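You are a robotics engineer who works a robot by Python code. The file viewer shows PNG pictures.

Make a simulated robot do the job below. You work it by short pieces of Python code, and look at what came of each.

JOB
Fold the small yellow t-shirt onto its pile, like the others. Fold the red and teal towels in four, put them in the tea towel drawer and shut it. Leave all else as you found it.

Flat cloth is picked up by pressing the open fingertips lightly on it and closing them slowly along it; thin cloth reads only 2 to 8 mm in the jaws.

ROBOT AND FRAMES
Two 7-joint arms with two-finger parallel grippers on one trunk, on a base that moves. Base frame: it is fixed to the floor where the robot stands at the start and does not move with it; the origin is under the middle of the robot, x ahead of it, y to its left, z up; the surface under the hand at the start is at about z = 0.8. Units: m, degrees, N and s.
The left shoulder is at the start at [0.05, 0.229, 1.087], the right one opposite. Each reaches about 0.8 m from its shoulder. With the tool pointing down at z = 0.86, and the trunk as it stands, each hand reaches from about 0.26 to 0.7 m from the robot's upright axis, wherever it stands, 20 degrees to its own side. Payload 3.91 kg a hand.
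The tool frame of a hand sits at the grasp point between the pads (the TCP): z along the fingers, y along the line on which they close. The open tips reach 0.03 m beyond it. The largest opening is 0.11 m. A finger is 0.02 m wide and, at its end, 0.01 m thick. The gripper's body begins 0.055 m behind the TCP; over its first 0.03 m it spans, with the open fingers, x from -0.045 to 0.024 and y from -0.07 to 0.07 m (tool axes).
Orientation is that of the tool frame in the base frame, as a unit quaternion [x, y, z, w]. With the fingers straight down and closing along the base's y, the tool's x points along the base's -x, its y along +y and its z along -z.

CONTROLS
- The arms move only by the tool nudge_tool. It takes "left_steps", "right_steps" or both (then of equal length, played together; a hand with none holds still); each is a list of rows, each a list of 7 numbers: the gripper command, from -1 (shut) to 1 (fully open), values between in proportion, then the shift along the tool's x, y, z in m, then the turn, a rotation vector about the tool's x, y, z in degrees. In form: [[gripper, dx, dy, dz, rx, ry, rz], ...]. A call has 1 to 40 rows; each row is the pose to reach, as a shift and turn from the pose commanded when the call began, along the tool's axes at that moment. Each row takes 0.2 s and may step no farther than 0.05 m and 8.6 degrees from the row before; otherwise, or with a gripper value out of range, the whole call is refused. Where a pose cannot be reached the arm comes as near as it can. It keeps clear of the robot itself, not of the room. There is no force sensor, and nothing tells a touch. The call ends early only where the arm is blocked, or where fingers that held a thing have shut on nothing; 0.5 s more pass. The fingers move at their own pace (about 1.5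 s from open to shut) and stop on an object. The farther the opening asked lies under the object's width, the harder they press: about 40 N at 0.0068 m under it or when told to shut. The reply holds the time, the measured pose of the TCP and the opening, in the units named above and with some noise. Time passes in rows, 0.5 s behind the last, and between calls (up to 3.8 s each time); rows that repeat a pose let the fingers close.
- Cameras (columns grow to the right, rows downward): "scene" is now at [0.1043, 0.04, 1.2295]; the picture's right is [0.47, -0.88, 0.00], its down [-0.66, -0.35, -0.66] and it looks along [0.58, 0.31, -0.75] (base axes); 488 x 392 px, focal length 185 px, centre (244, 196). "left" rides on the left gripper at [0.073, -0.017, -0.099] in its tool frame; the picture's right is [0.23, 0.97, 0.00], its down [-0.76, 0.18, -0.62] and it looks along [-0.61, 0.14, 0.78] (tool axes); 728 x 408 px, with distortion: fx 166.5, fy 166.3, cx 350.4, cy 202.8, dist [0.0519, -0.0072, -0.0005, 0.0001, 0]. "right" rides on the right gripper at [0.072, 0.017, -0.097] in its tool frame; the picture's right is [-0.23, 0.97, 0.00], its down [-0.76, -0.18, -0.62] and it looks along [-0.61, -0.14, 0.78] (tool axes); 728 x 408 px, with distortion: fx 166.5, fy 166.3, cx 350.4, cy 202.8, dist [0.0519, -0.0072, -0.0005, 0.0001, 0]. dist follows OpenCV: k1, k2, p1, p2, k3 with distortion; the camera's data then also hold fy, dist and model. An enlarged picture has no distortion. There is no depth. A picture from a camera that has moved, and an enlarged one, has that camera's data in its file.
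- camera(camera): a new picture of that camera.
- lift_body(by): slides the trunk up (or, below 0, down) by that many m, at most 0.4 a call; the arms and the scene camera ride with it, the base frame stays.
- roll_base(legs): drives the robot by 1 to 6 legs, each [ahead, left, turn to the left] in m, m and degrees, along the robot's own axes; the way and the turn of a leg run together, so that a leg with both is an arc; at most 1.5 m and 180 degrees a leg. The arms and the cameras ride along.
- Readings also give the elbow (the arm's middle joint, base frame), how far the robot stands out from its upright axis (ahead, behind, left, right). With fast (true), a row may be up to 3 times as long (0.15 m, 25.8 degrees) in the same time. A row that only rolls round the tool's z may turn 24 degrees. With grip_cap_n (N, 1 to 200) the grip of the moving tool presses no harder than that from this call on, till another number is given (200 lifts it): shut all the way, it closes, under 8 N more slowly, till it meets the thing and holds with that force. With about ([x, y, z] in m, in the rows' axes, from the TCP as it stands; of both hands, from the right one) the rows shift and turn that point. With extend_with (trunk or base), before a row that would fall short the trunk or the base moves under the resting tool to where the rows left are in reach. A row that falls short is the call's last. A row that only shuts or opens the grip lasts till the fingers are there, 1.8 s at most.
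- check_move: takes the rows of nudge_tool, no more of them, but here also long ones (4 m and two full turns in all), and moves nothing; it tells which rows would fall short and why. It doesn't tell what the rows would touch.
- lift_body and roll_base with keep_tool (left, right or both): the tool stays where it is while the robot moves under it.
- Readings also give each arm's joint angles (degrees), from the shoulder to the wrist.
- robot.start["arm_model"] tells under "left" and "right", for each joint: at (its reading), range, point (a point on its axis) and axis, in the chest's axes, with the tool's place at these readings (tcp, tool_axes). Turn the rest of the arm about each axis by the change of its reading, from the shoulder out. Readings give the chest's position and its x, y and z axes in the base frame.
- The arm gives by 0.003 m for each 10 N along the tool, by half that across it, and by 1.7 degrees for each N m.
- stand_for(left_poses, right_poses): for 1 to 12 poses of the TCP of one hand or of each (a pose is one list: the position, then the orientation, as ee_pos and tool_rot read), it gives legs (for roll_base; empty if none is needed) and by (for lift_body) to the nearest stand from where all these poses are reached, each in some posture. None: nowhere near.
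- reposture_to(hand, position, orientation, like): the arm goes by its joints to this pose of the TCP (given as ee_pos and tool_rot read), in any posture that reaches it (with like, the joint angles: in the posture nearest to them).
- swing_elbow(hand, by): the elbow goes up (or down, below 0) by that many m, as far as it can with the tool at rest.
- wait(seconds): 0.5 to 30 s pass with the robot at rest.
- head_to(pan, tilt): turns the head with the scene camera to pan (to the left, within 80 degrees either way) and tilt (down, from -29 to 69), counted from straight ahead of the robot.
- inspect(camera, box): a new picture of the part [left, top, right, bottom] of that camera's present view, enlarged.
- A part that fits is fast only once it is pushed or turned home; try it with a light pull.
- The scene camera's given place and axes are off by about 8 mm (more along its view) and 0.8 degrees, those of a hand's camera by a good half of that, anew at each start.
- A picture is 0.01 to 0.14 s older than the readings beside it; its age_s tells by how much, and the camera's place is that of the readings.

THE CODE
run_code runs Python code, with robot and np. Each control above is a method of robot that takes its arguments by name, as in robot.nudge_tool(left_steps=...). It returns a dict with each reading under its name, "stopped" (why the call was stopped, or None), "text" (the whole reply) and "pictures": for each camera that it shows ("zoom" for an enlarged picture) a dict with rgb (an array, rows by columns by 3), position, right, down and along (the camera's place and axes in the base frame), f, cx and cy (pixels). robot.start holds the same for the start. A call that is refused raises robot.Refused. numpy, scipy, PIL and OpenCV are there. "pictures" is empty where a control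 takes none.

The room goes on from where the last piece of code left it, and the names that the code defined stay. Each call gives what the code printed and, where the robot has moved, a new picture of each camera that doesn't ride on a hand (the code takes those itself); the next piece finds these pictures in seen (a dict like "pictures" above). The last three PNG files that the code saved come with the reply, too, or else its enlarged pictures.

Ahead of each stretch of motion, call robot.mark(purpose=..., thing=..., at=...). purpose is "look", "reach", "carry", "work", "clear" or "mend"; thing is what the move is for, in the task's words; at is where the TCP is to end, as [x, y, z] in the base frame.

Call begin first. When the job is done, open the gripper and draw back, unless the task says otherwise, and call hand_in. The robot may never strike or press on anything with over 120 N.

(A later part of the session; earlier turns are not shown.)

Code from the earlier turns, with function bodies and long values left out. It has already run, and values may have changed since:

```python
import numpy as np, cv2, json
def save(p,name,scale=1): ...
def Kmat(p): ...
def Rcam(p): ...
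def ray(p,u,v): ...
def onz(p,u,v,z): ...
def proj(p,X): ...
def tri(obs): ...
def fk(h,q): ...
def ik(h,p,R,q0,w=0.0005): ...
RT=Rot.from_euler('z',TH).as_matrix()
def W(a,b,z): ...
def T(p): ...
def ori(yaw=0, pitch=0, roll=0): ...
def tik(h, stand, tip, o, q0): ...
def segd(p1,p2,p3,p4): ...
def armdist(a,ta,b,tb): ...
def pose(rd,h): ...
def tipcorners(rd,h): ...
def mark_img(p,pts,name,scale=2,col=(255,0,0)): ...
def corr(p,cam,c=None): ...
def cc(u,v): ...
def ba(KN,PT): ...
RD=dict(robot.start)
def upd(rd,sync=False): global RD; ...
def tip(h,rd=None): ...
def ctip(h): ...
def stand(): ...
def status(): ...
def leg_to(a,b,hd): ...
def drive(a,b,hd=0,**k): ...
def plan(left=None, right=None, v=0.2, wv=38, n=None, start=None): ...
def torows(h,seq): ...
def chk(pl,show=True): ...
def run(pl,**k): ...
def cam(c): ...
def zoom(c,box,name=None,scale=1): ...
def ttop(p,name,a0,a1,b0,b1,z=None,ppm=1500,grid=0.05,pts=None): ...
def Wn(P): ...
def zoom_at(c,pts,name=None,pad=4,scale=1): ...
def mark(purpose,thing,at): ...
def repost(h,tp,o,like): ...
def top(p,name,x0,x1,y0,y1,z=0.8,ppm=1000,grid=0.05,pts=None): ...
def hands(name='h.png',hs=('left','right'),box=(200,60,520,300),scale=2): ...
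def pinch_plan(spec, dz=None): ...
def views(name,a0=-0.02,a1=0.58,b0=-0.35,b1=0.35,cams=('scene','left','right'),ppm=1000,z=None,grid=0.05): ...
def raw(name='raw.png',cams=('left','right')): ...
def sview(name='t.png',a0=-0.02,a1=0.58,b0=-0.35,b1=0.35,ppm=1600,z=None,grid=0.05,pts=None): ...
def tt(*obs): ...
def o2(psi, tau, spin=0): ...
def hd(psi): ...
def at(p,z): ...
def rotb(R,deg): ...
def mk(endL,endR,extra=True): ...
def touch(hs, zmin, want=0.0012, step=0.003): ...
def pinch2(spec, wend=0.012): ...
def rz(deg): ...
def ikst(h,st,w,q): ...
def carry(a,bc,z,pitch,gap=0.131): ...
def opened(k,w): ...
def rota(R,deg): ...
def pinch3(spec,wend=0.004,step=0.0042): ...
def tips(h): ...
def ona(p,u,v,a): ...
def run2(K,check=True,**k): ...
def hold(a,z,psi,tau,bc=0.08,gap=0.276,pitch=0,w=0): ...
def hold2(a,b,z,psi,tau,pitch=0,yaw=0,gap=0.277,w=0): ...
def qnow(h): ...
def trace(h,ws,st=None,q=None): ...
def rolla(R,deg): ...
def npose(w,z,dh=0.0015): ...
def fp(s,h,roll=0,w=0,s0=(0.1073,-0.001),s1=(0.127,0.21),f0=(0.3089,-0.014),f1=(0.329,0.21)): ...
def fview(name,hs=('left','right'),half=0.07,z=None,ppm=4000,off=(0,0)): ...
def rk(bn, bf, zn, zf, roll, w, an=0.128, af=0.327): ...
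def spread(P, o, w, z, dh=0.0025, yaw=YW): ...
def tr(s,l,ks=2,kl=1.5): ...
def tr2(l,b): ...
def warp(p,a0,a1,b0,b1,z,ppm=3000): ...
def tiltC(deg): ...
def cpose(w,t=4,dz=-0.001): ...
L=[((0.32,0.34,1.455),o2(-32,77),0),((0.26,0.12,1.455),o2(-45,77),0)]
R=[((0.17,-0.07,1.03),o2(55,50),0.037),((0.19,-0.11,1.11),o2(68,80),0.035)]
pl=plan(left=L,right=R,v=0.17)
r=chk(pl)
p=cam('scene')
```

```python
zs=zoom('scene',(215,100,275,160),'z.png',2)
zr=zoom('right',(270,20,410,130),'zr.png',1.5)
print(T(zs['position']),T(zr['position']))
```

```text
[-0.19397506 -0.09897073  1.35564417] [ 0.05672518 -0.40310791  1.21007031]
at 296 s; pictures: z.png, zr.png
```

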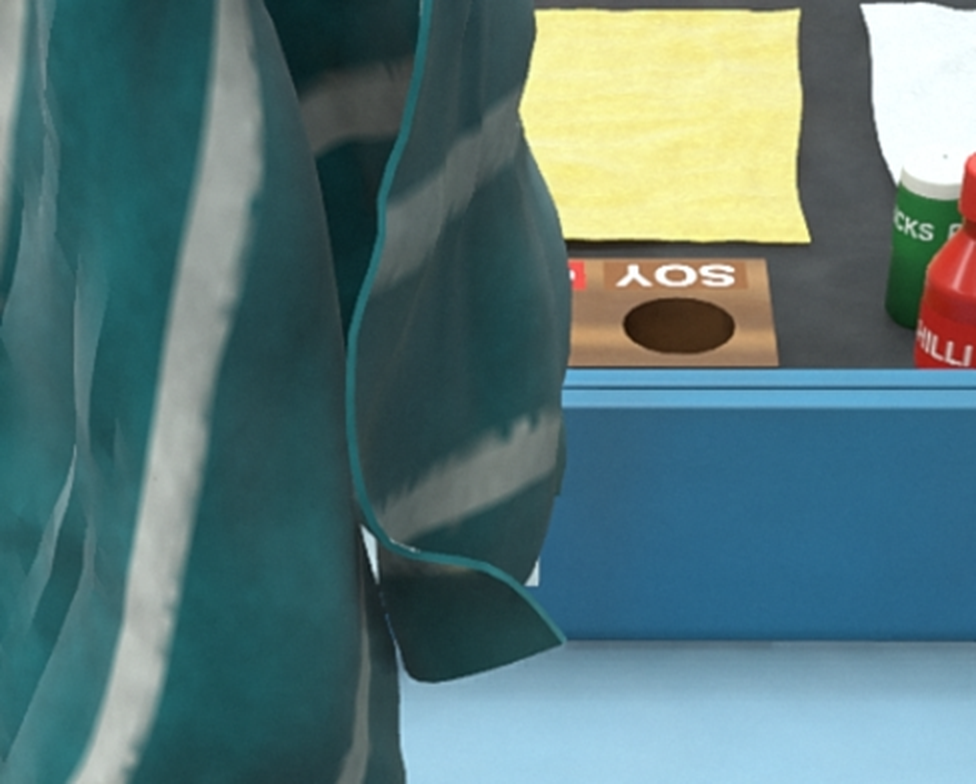

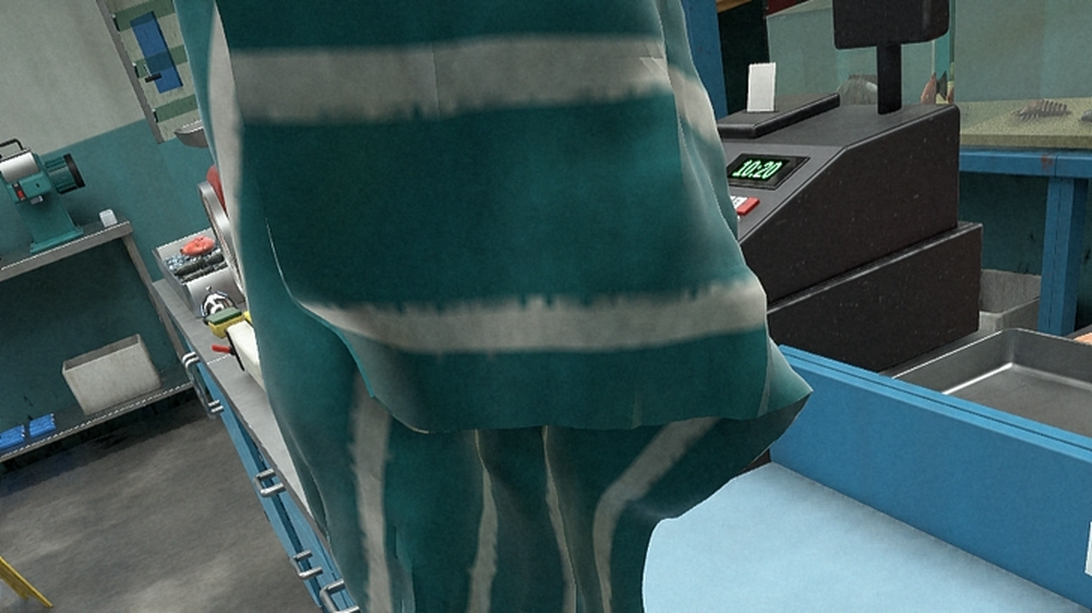

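```python
def tr3(s,r): return tt((zs,s[0]/2,s[1]/2),(zr,r[0]/1.5,r[1]/1.5))
for n,s,r in[('corner',(566,641),(368,390)),('stripe top',(376,522),(300,304)),('stripe bot',(480,565),(338,330)),('upper stripe top',(385,200),(231,52)),('upper stripe bot',(372,290),(241,122)),('bottom bend',(425,682),(425,431))]:
    print(n,tr3(s,r))
zr2=zoom('right',(295,60,345,110),'zr.png',1.5)
```

```text
corner (array([ 0.1006, -0.1084,  1.145 ]), [0.0006, 0.0006])
stripe top (array([ 0.0967, -0.0816,  1.164 ]), [0.003, 0.003])
stripe bot (array([ 0.1007, -0.0958,  1.1569]), [0.0011, 0.0011])
upper stripe top (array([ 0.1015, -0.0838,  1.2088]), [0.0015, 0.0015])
upper stripe bot (array([ 0.0984, -0.082 ,  1.1981]), [0.0019, 0.0019])
bottom bend (array([ 0.1152, -0.0873,  1.1265]), [0.0009, 0.0009])
at 296 s; pictures: zr.png
```

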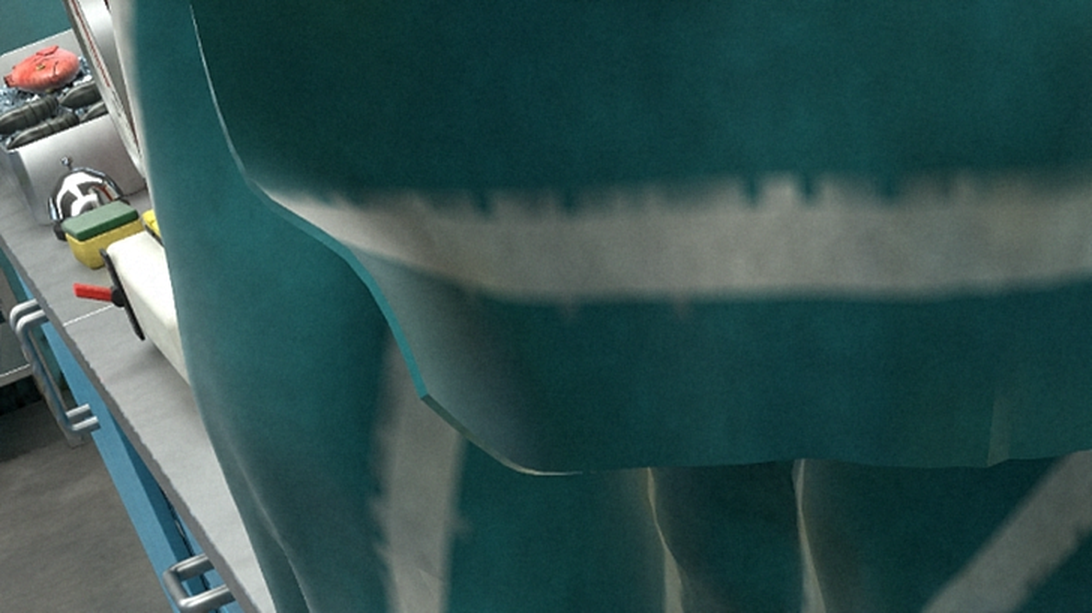

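```python
for sp in(20,-20): print(sp,(RT.T@o2(77,88,sp))[:,1].round(2))
sp=20 if (RT.T@o2(77,88,20))[0,1]*(RT.T@o2(77,88,20))[2,1]>0 else -20
oG=o2(77,88,sp); zG=(RT.T@oG)[:,2]
G=np.array([0.1065,-0.086,1.1445])
mark('reach','teal towel, second corner',G)
R=[(G-zG*0.05,oG,0.028)]
for q,e in trace('right',R+[(G,oG,0.028)],q=RD['right_joint angles']): print(q,round(e,4))
pl=plan(right=R,v=0.15); r=chk(pl)
if 'every row' in r['text']: run(pl)
status()
zs=zoom('scene',(215,110,295,175),'z.png',2)
zr=zoom('right',(280,90,420,200),'zr.png',1.5)
```

```text
20 [ 0.92 -0.2   0.34]
-20 [ 0.91 -0.22 -0.34]
[  66.   64.  -77.  124.  -14.   18. -110.] 0.0
[  71.   55.  -83.  121.  -16.   11. -108.] 0.0
6 rows: every row is in reach
t 297.5 stand [-0.321 -0.099  0.6    1.228]
left tip [ 0.1481 -0.0552  1.455 ] cmd [ 0.1483 -0.055   1.455 ] rot err 0.0 w 0.0017 q [107.5, 40.6, -53.9, 108.7, -100.0, 62.6, 34.7] elb [-0.05  0.32  1.31]
right tip [ 0.0954 -0.1349  1.1464] cmd [ 0.0953 -0.1347  1.1462] rot err 0.2 w 0.0269 q [66.1, 64.3, -77.6, 123.6, -13.9, 17.7, -110.5] elb [-0.13 -0.6   1.17]
at 298 s; pictures: scene, z.png, zr.png
```

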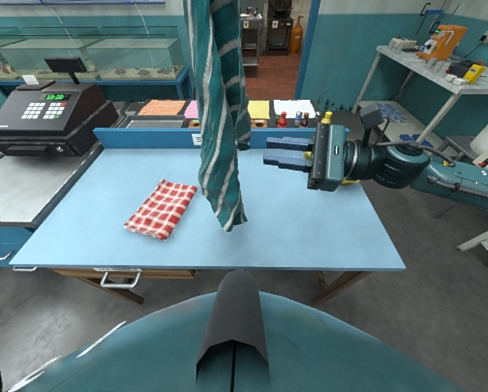

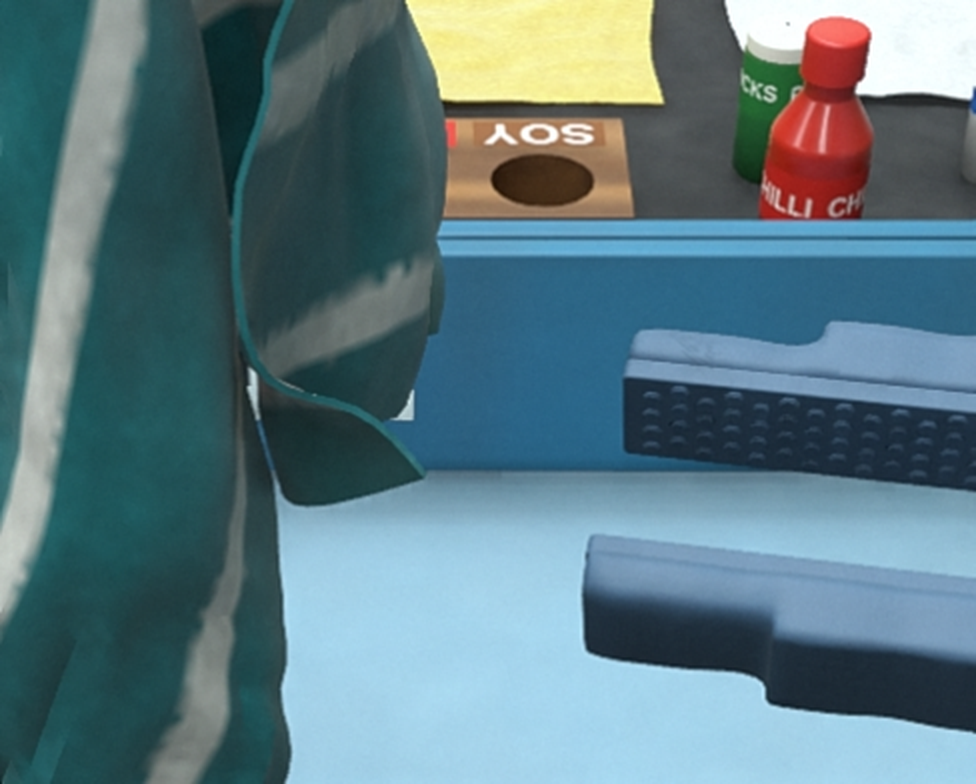

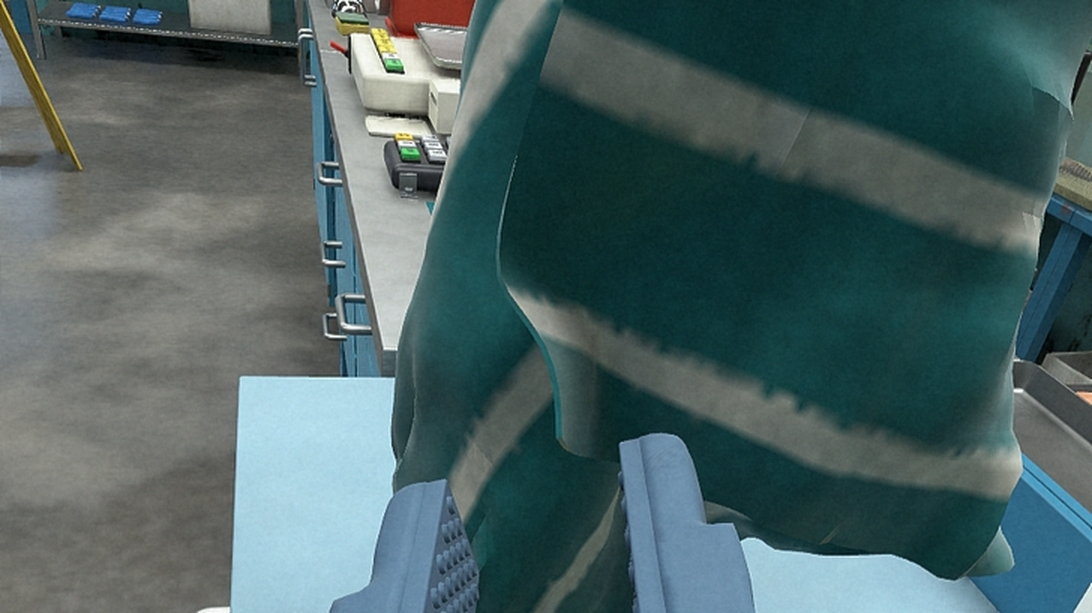

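```python
G2=G+np.array([-0.002,0.001,0.0])
run(plan(right=[(G2,oG,0.026)],v=0.08)); status()
zs=zoom('scene',(215,110,295,175),'z.png',2)
zr=zoom('right',(280,90,420,200),'zr.png',1.5)
```

```text
t 299.3 stand [-0.321 -0.099  0.6    1.228]
left tip [ 0.1482 -0.0551  1.455 ] cmd [ 0.1483 -0.055   1.455 ] rot err 0.0 w 0.0017 q [107.5, 40.6, -53.9, 108.7, -100.0, 62.6, 34.7] elb [-0.05  0.32  1.31]
right tip [ 0.1041 -0.0856  1.1444] cmd [ 0.1045 -0.085   1.1445] rot err 0.2 w 0.0269 q [70.4, 55.0, -82.5, 121.5, -17.3, 10.2, -107.1] elb [-0.08 -0.57  1.16]
at 299 s; pictures: scene, z.png, zr.png
```

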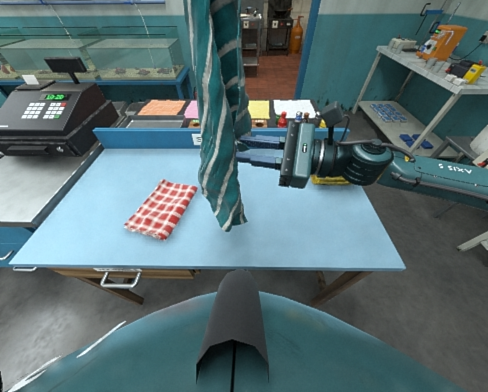

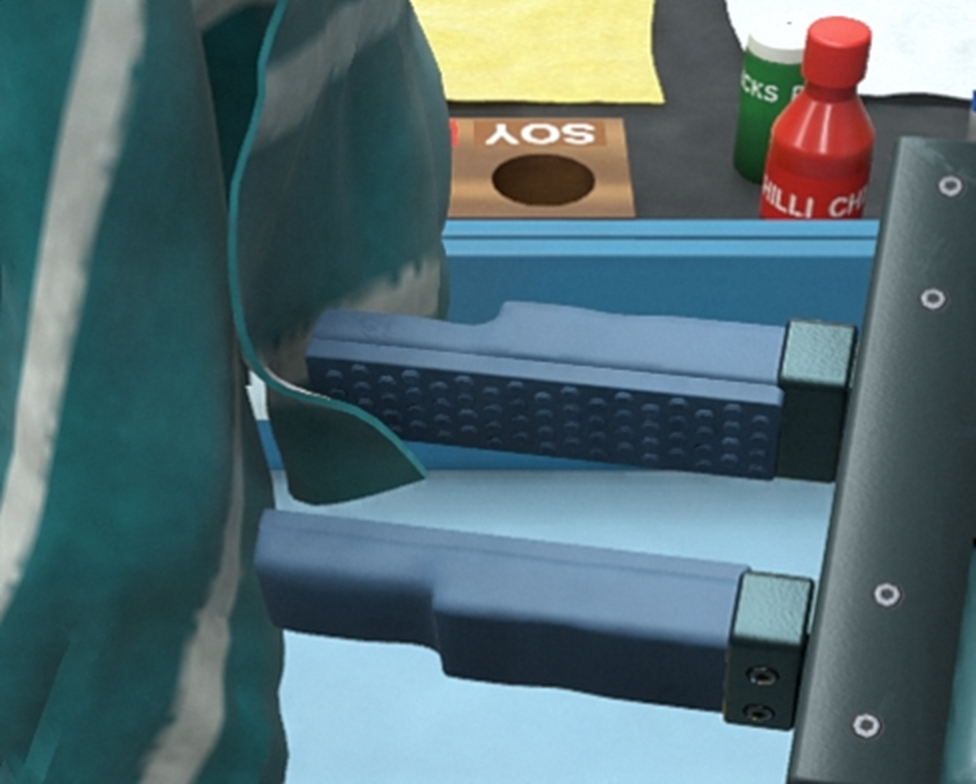

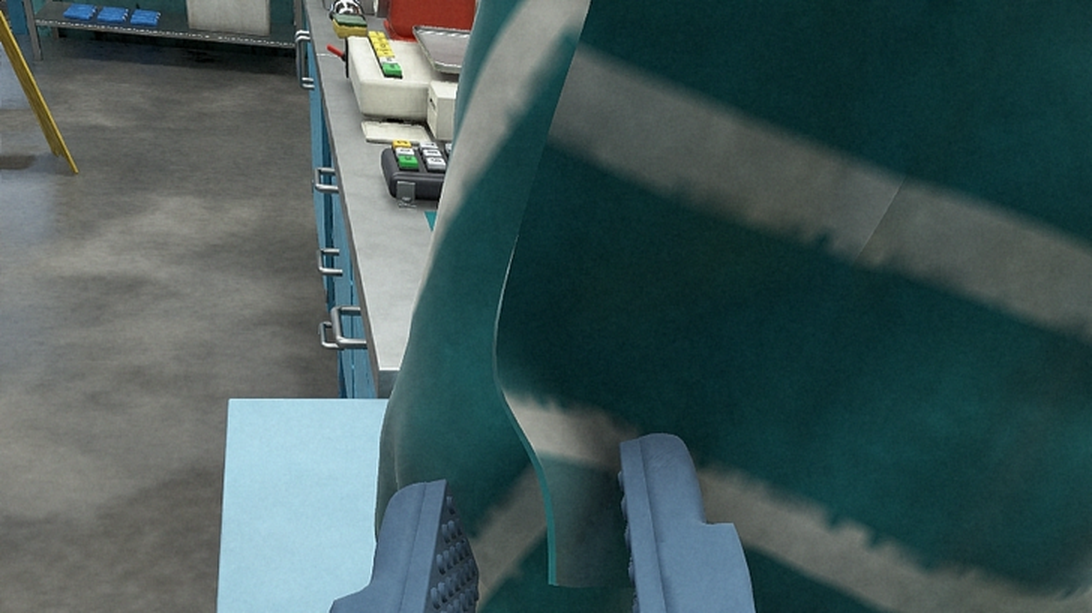

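```python
G3=G2-zG*0.001
run(plan(right=[(G3,oG,0.0125),(G3,oG,0.0),(G3,oG,0.0)],n=[2,1,2])); status()
zs=zoom('scene',(215,110,295,175),'z.png',2)
zr=zoom('right',(280,90,420,200),'zr.png',1.5)
```

```text
t 301.1 stand [-0.321 -0.099  0.6    1.228]
left tip [ 0.1483 -0.0548  1.4549] cmd [ 0.1483 -0.055   1.455 ] rot err 0.0 w 0.0017 q [107.5, 40.6, -53.9, 108.7, -100.0, 62.6, 34.7] elb [-0.05  0.32  1.31]
right tip [ 0.1043 -0.0859  1.1443] cmd [ 0.1043 -0.086   1.1445] rot err 0.2 w 0.0019 q [70.3, 55.0, -82.4, 121.5, -17.4, 10.3, -107.0] elb [-0.08 -0.57  1.16]
at 301 s; pictures: scene, z.png, zr.png
```

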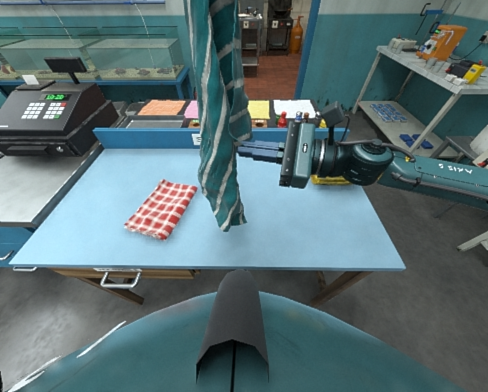

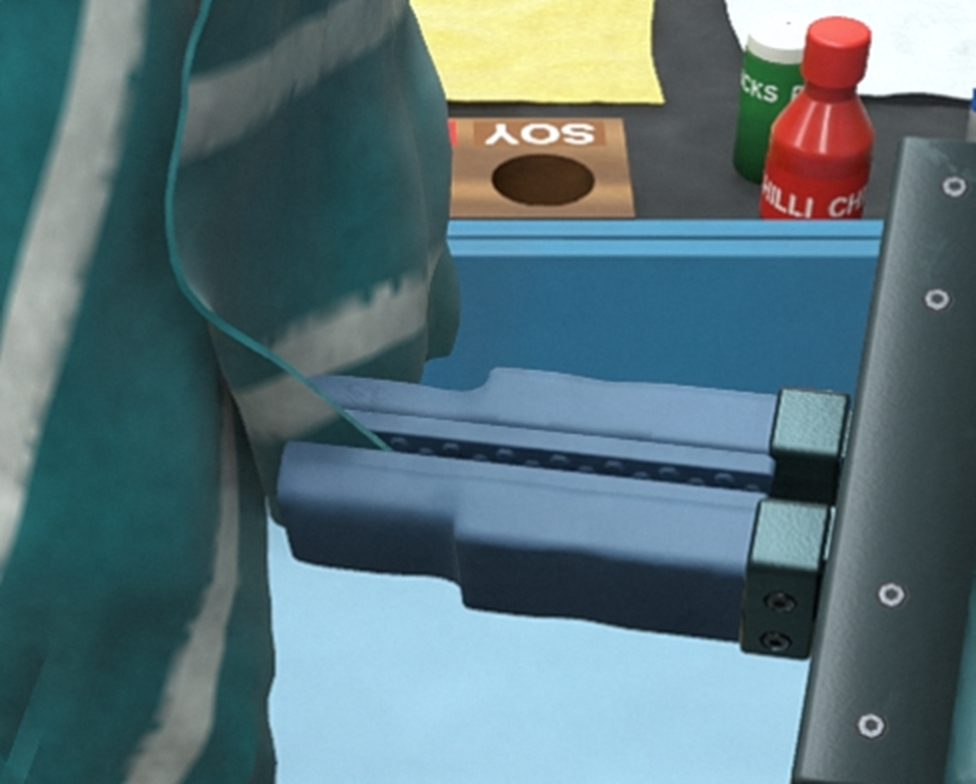

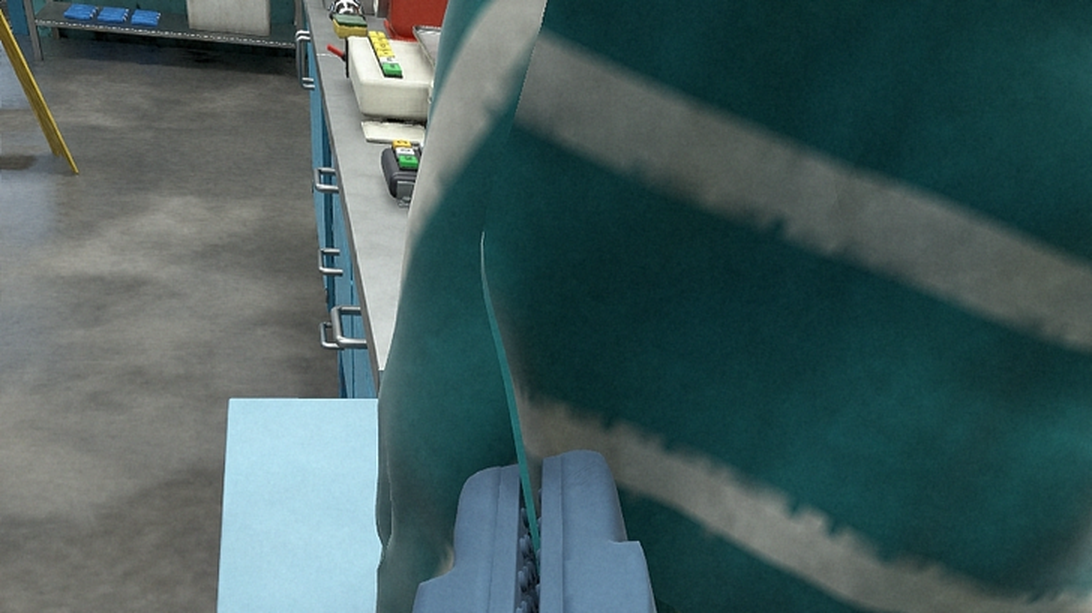

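```python
BC=-0.10
L=[((0.125,-0.005,1.45),o2(-60,75),0),((0.08,0.035,1.40),o2(-78,68),0),((0.02,0.049,1.345),o2(-88,62),0),((-0.04,0.049,1.29),o2(-88,60),0),((-0.04,0.049,1.04),o2(-88,58),0)]
R=[((0.10,-0.16,1.205),o2(82,78,10),0),((0.075,-0.235,1.295),o2(86,64,2),0),((0.02,-0.249,1.345),o2(88,54),0),((-0.04,-0.249,1.29),o2(88,52),0),((-0.04,-0.249,1.04),o2(88,50),0)]
for h,k in(('left',L),('right',R)):
    for q,e in trace(h,k,q=RD[h+'_joint angles']): print(h,q,round(e,4))
pl=plan(left=L,right=R,v=0.17); r=chk(pl)
print([round(np.linalg.norm((a[0]+0.03*a[1][:,2])-(b[0]+0.03*b[1][:,2])),3) for a,b in zip(pl['left'],pl['right'])])
```

```text
left [ 98.  47. -42. 104. -75.  65.   8.] 0.0
left [ 89.  53. -36. 102. -54.  77. -14.] 0.0
left [ 82.  60. -33. 111. -44.  81. -21.] 0.0
left [ 67.  74. -24. 128. -38.  73. -24.] 0.0
left [ 37.  90. -54. 137. -49.  42. -70.] 0.0
right [ 94.  66. -90. 119. -24.  32. -75.] 0.0
right [114.  70. -87. 110. -30.  62. -47.] 0.0
right [126.  68. -84. 109. -31.  77. -32.] 0.0
right [126.  79. -84. 126. -31.  73. -29.] 0.0
right [  98.   90. -109.  140.  -60.   46.  -55.] 0.0
21 rows: every row is in reach
[np.float64(0.303), np.float64(0.295), np.float64(0.291), np.float64(0.288), np.float64(0.287), np.float64(0.288), np.float64(0.29), np.float64(0.291), np.float64(0.295), np.float64(0.298), np.float64(0.298), np.float64(0.298), np.float64(0.298), np.float64(0.298), np.float64(0.298), np.float64(0.298), np.float64(0.298), np.float64(0.298), np.float64(0.298), np.float64(0.298), np.float64(0.298)]
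at 301 s; pictures: scene
```

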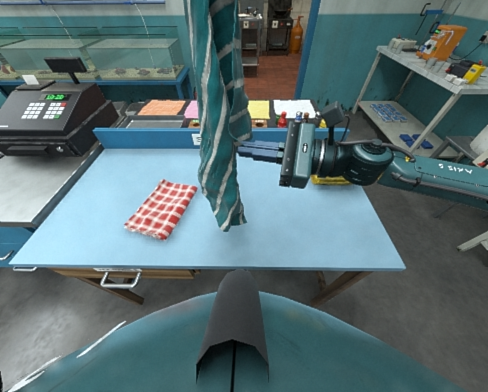

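```python
mark('work','teal towel, spread it',(0.02,0.049,1.345))
run(plan(left=L[:3],right=R[:3],v=0.15)); status()
p=cam('scene'); save(p,'s.png',2)
raw()
```

```text
t 303.9 stand [-0.321 -0.099  0.6    1.229]
left tip [0.0198 0.0489 1.345 ] cmd [0.02  0.049 1.345] rot err 0.2 w 0.0017 q [81.0, 59.2, -31.4, 110.8, -44.5, 81.7, -20.4] elb [-0.11  0.39  1.22]
right tip [ 0.0197 -0.2496  1.3452] cmd [ 0.02  -0.249  1.345] rot err 0.3 w 0.0019 q [139.3, 68.5, -99.7, 108.9, -26.2, 74.2, -37.0] elb [-0.18 -0.61  1.33]
at 304 s; pictures: scene, s.png, raw.png
```

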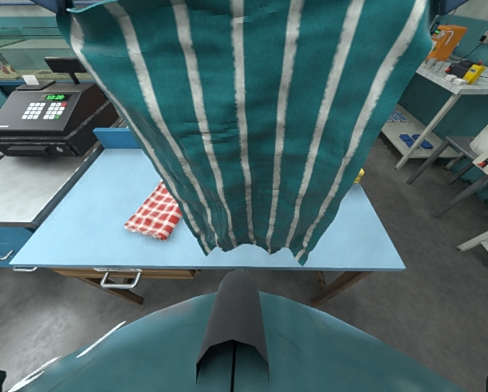

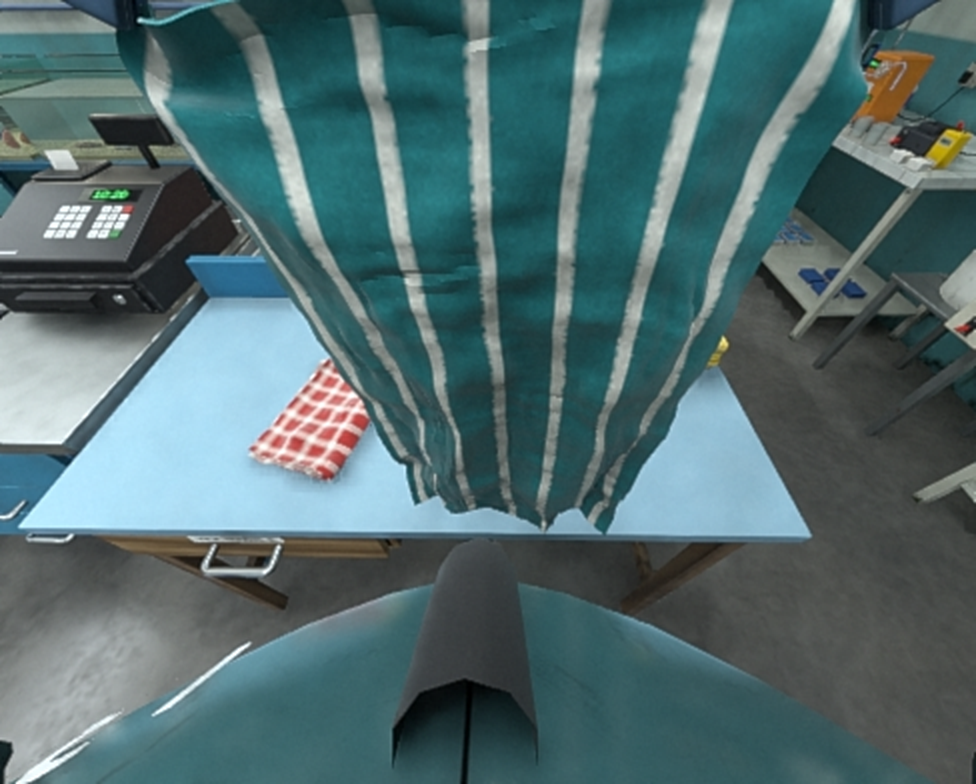

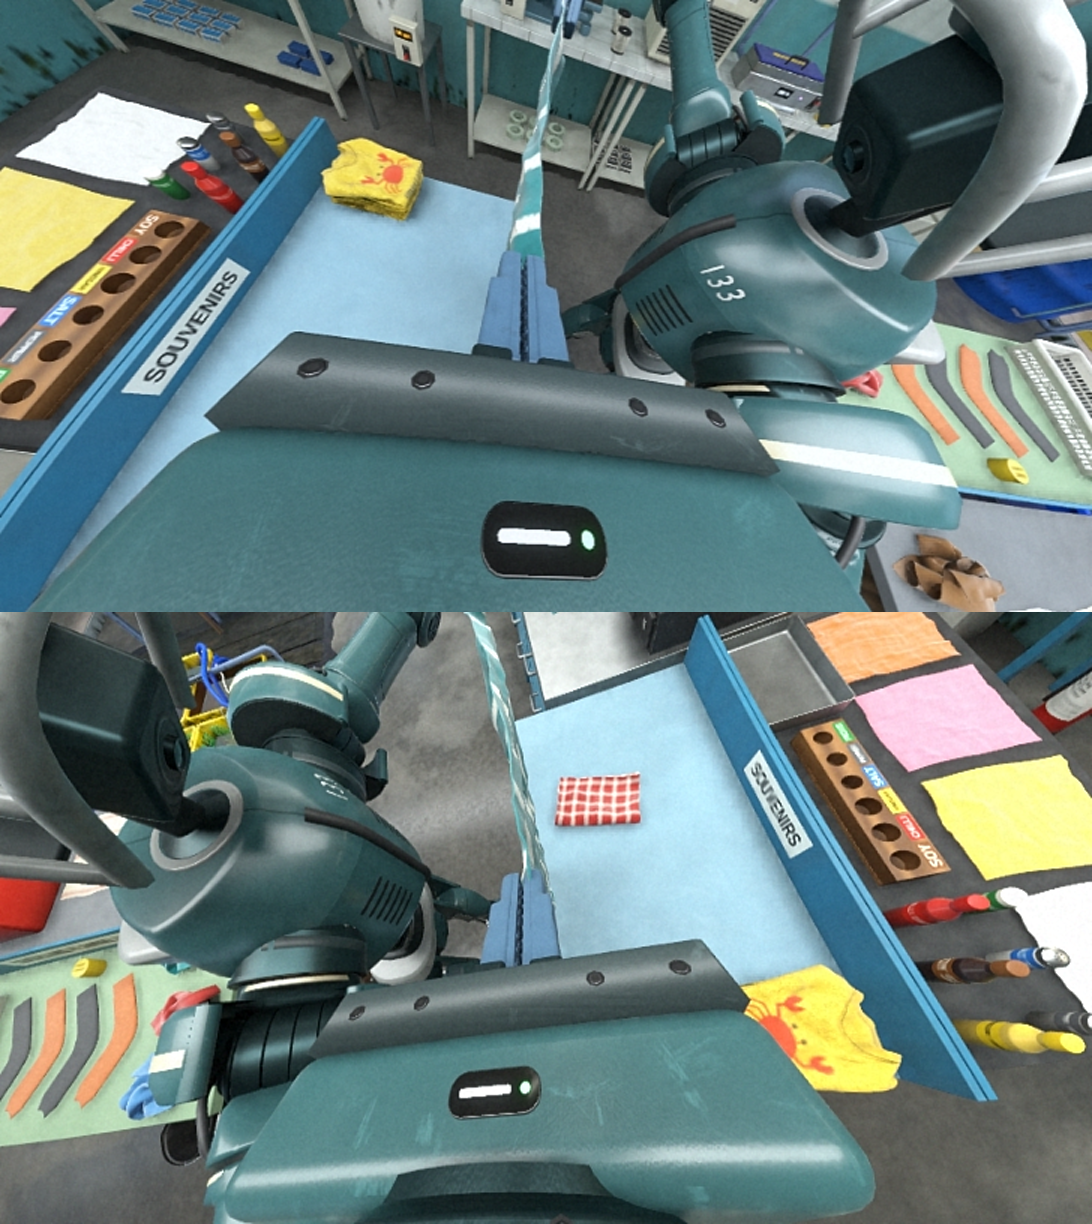

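```python
mark('work','teal towel, draw flat onto the table',(0.43,-0.10,0.975))
L=[((-0.038,0.049,1.315),o2(-88,61),0),((-0.042,0.049,1.06),o2(-88,60),0)]
R=[((-0.038,-0.249,1.305),o2(88,52),0),((-0.042,-0.249,1.04),o2(88,50),0)]
pl=plan(left=L,right=R,v=[0.1,0.17]); r=chk(pl)
if 'every row' in r['text']: run(pl)
status()
zs=zoom_at('scene',[(-0.04,0.10,1.1),(-0.04,-0.3,1.1),(-0.04,0.1,0.9),(-0.04,-0.3,0.9)],'z.png',scale=2)
raw()
```

```text
12 rows: every row is in reach
t 307.9 stand [-0.321 -0.099  0.6    1.227]
left tip [-0.0421  0.0488  1.0605] cmd [-0.042  0.049  1.06 ] rot err 0.2 w 0.0017 q [31.7, 91.6, -46.3, 137.8, -42.9, 42.6, -71.9] elb [-0.26  0.44  1.23]
right tip [-0.0417 -0.2493  1.0406] cmd [-0.042 -0.249  1.04 ] rot err 0.3 w 0.0019 q [105.7, 90.9, -117.2, 140.7, -59.7, 46.4, -55.3] elb [-0.25 -0.64  1.22]
at 308 s; pictures: scene, z.png, raw.png
```

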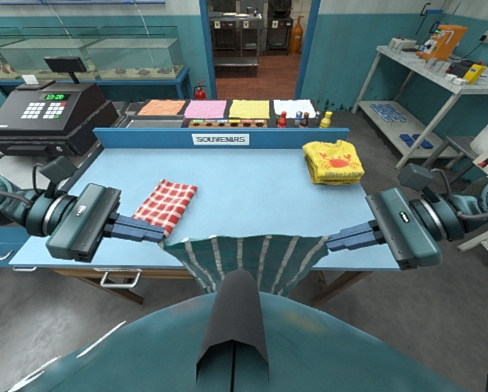

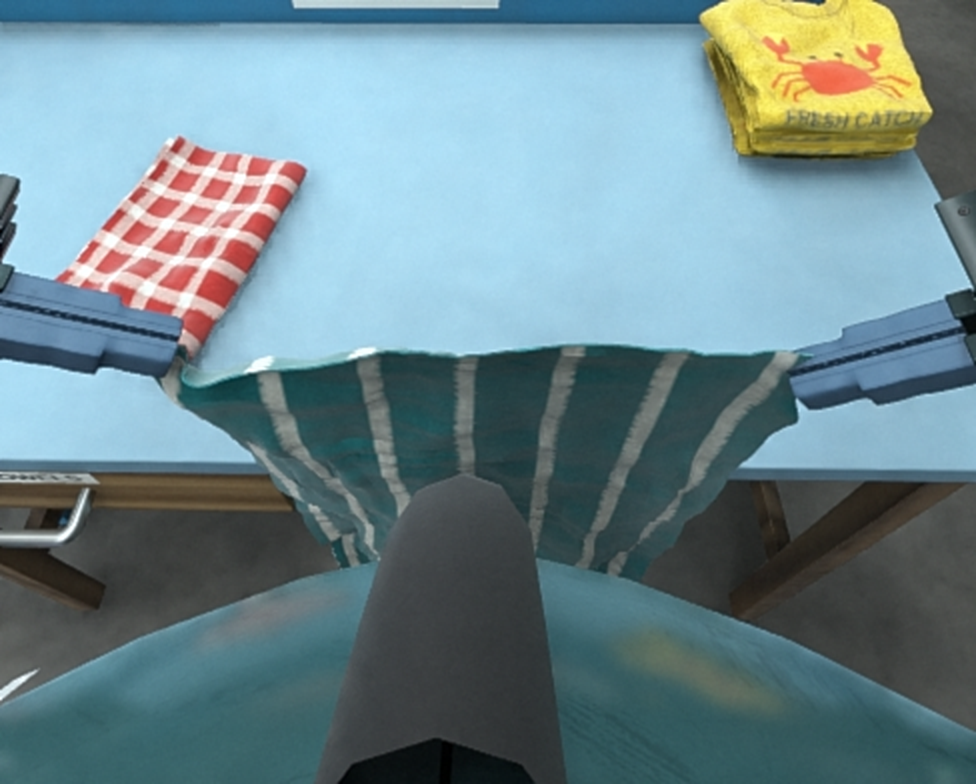

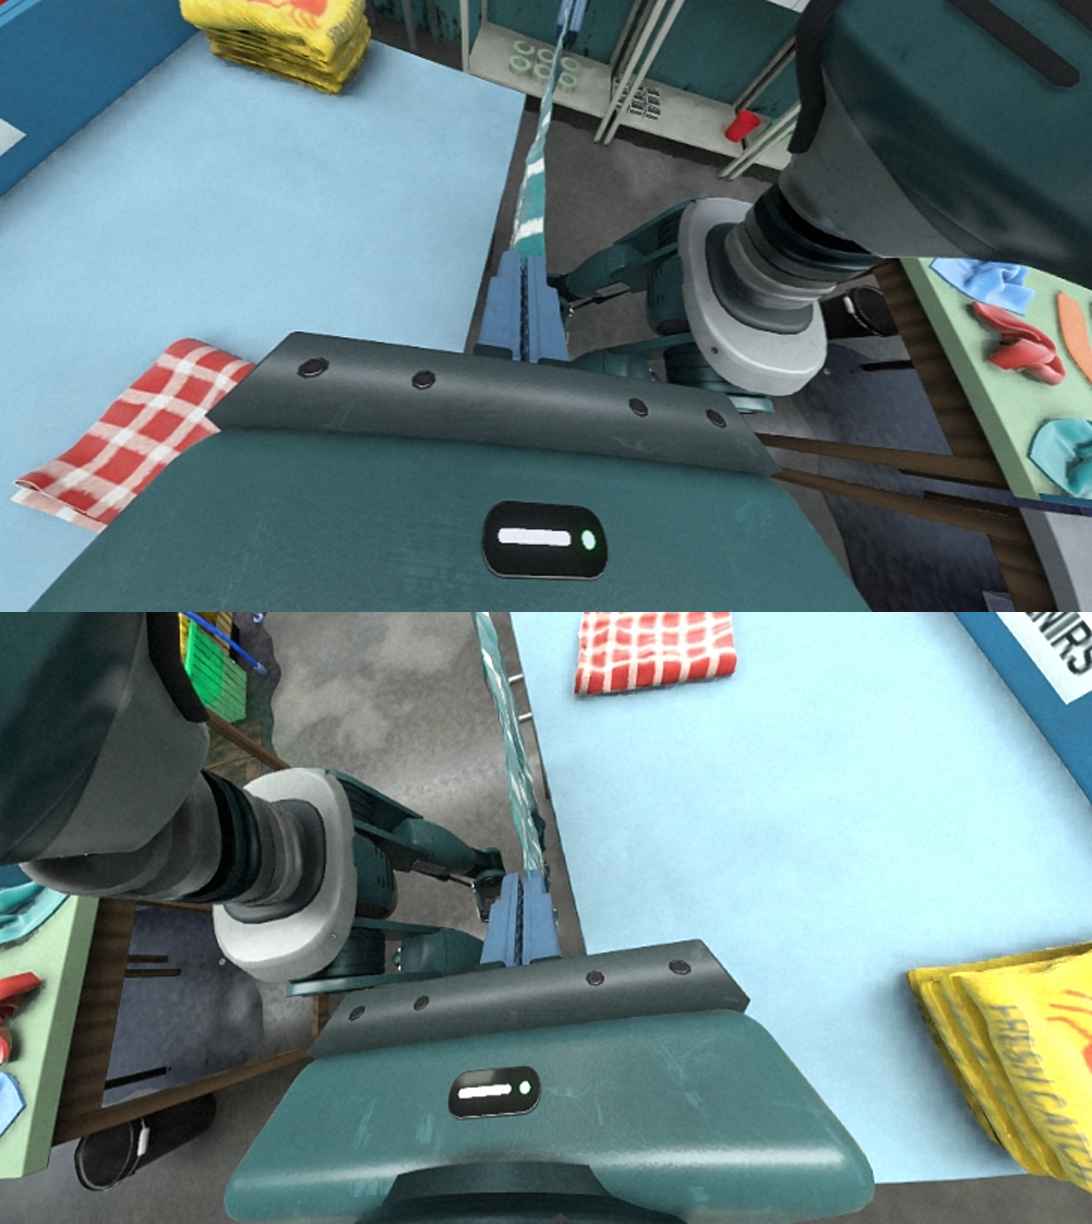

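```python
def holdT(a,z,psi,tau,pitch=0,bc=-0.10,yaw=0,gap=0.299,w=0,off=(0.012,0.014),dt=8):
    d=np.array([-np.sin(np.radians(yaw)),np.cos(np.radians(yaw)),0])*gap/2; c=np.array([a,bc,z])
    return (tuple(c+d+np.array([off[0],0,off[1]])),rz(yaw)@rotb(o2(-psi,tau+dt),pitch),w),(tuple(c-d),rz(yaw)@rotb(o2(psi,tau),pitch),w)
K=[holdT(0.06,1.0,86,50,off=(0.005,0.018)),holdT(0.20,0.975,80,48),holdT(0.315,0.975,75,47)]
ok=run2(K,v=0.14); status()
p=zoom_at('scene',[(-0.05,-0.35,0.75),(-0.05,0.15,0.75),(0.4,-0.35,1.0),(0.4,0.15,1.0)],'z.png',pad=4,scale=2)
```

```text
16 rows: every row is in reach
t 314.5 stand [-0.321 -0.099  0.6    1.227]
left tip [0.3264 0.0498 0.9886] cmd [0.327  0.0495 0.989 ] rot err 0.1 w 0.0017 q [65.2, 28.8, -55.3, 48.3, -68.9, 68.8, -72.8] elb [-0.02  0.27  1.12]
right tip [ 0.3153 -0.2501  0.9755] cmd [ 0.315  -0.2495  0.975 ] rot err 0.2 w 0.0019 q [87.5, 35.2, -107.5, 55.9, -32.8, 53.0, -77.8] elb [-0.   -0.49  1.21]
at 315 s; pictures: scene, z.png
```

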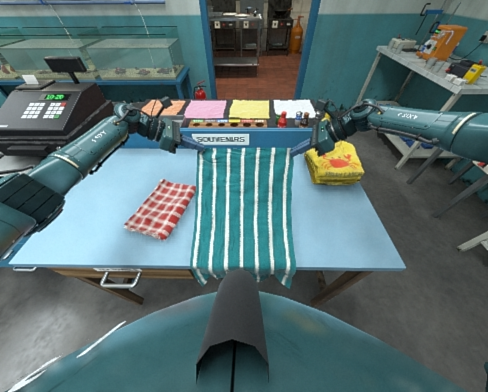

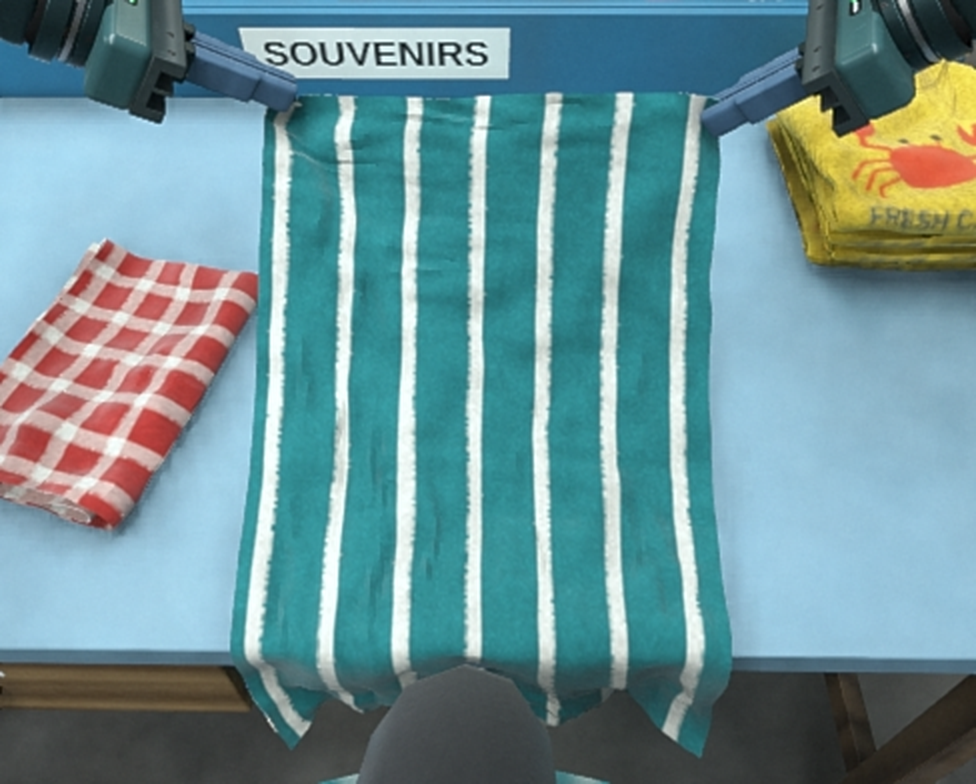

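```python
rd=drive(-0.205,-0.10,0); status()
ps=sview('t.png',a0=-0.02,a1=0.45,b0=-0.38,b1=0.2,ppm=1700)
hands('h.png',box=(250,60,450,220))
```

```text
t 317.2 stand [-0.202 -0.096  0.1    1.227]
left tip [0.4467 0.0422 0.988 ] cmd [0.4467 0.0422 0.988 ] rot err 0.0 w 0.0017 q [65.2, 28.8, -55.3, 48.2, -68.9, 68.8, -72.9] elb [0.1  0.26 1.12]
right tip [ 0.4321 -0.2576  0.9748] cmd [ 0.4321 -0.2576  0.9748] rot err 0.0 w 0.0019 q [87.5, 35.2, -107.5, 56.0, -32.8, 52.9, -77.7] elb [ 0.11 -0.49  1.21]
at 318 s; pictures: scene, t.png, h.png
```

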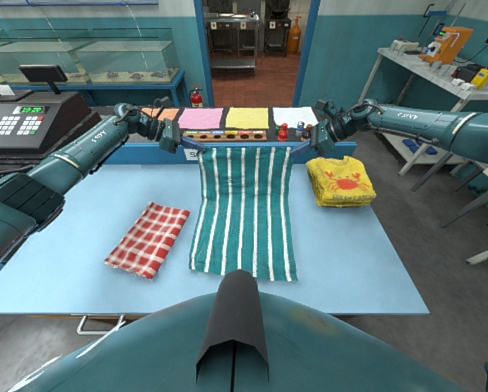

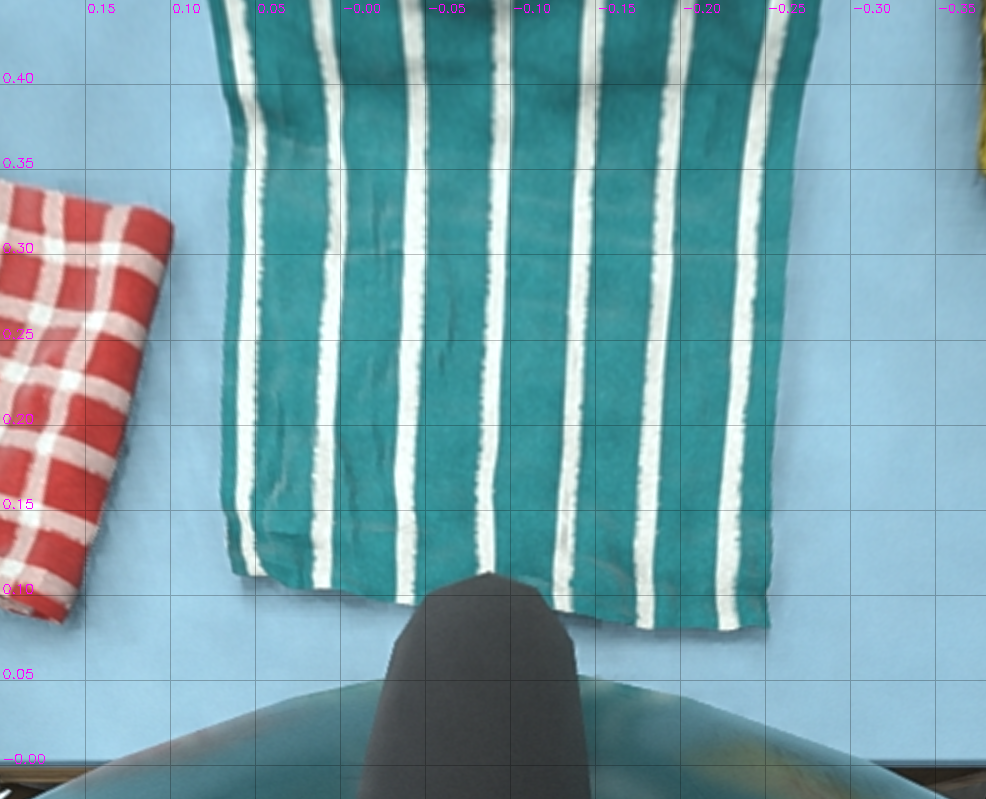

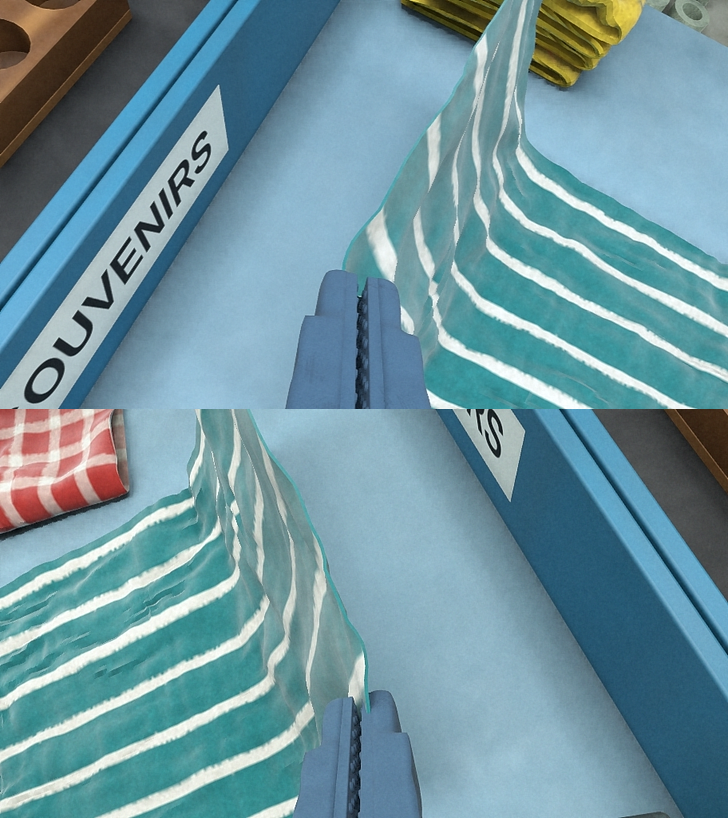

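```python
mark('work','teal towel, first fold',(0.10,-0.08,0.825))
K=[holdT(0.365,1.005,80,46,0,-0.102,-2,off=(0.006,0.014)),holdT(0.30,1.0,85,44,5,-0.096,-4,off=(0.0,0.014)),holdT(0.22,0.932,90,40,15,-0.089,-5.5,off=(-0.007,0.012)),holdT(0.148,0.86,92,38,22,-0.085,-5.7,off=(-0.012,0.008))]
K5=holdT(0.108,0.826,92,36,26,-0.083,-5.7,off=(-0.014,0.005))
print(np.round(K5[0][0],3),np.round(K5[1][0],3))
for i,h in enumerate(('left','right')):
    for q,e in trace(h,[k[i] for k in K+[K5]],q=RD[h+'_joint angles']): print(h,q,round(e,4))
r=chk(plan(left=[x[0] for x in K+[K5]],right=[x[1] for x in K+[K5]],v=0.12))
if 'every row' in r['text']: run2(K,v=0.12)
status()
ps=sview('t.png',a0=-0.02,a1=0.45,b0=-0.38,b1=0.2,ppm=1700)
hands('h.png',box=(230,60,470,260))
```

```text
[0.109 0.066 0.831] [ 0.093 -0.232  0.826]
left [ 66.  43. -64.  72. -61.  66. -67.] 0.0
left [ 63.  53. -65.  88. -60.  63. -70.] 0.0
left [ 52.  64. -69. 107. -67.  48. -81.] 0.0
left [ 39.  71. -75. 116. -74.  30. -91.] 0.0
left [ 31.  73. -80. 120. -84.  18. -92.] 0.0
right [  99.   46. -117.   81.  -33.   46.  -73.] 0.0
right [ 102.   57. -119.  102.  -48.   37.  -64.] 0.0
right [  95.   64. -123.  122.  -91.   23.  -40.] 0.0
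right [  61.   70. -107.  130. -146.   24.  -10.] 0.0
right [  16.   68.  -71.  131. -162.   30.  -14.] 0.0
20 rows: every row is in reach
17 rows: every row is in reach
t 322.0 stand [-0.202 -0.096  0.1    1.227]
left tip [0.1512 0.0636 0.8687] cmd [0.1508 0.0638 0.868 ] rot err 0.2 w 0.0017 q [23.9, 69.7, -58.0, 116.0, -78.1, 35.0, -90.5] elb [-0.09  0.41  1.12]
right tip [ 0.1321 -0.2342  0.8605] cmd [ 0.1332 -0.2338  0.86  ] rot err 0.4 w 0.0019 q [66.0, 68.4, -112.5, 129.5, -149.8, 23.3, -4.8] elb [-0.04 -0.61  1.17]
at 322 s; pictures: scene, t.png, h.png
```

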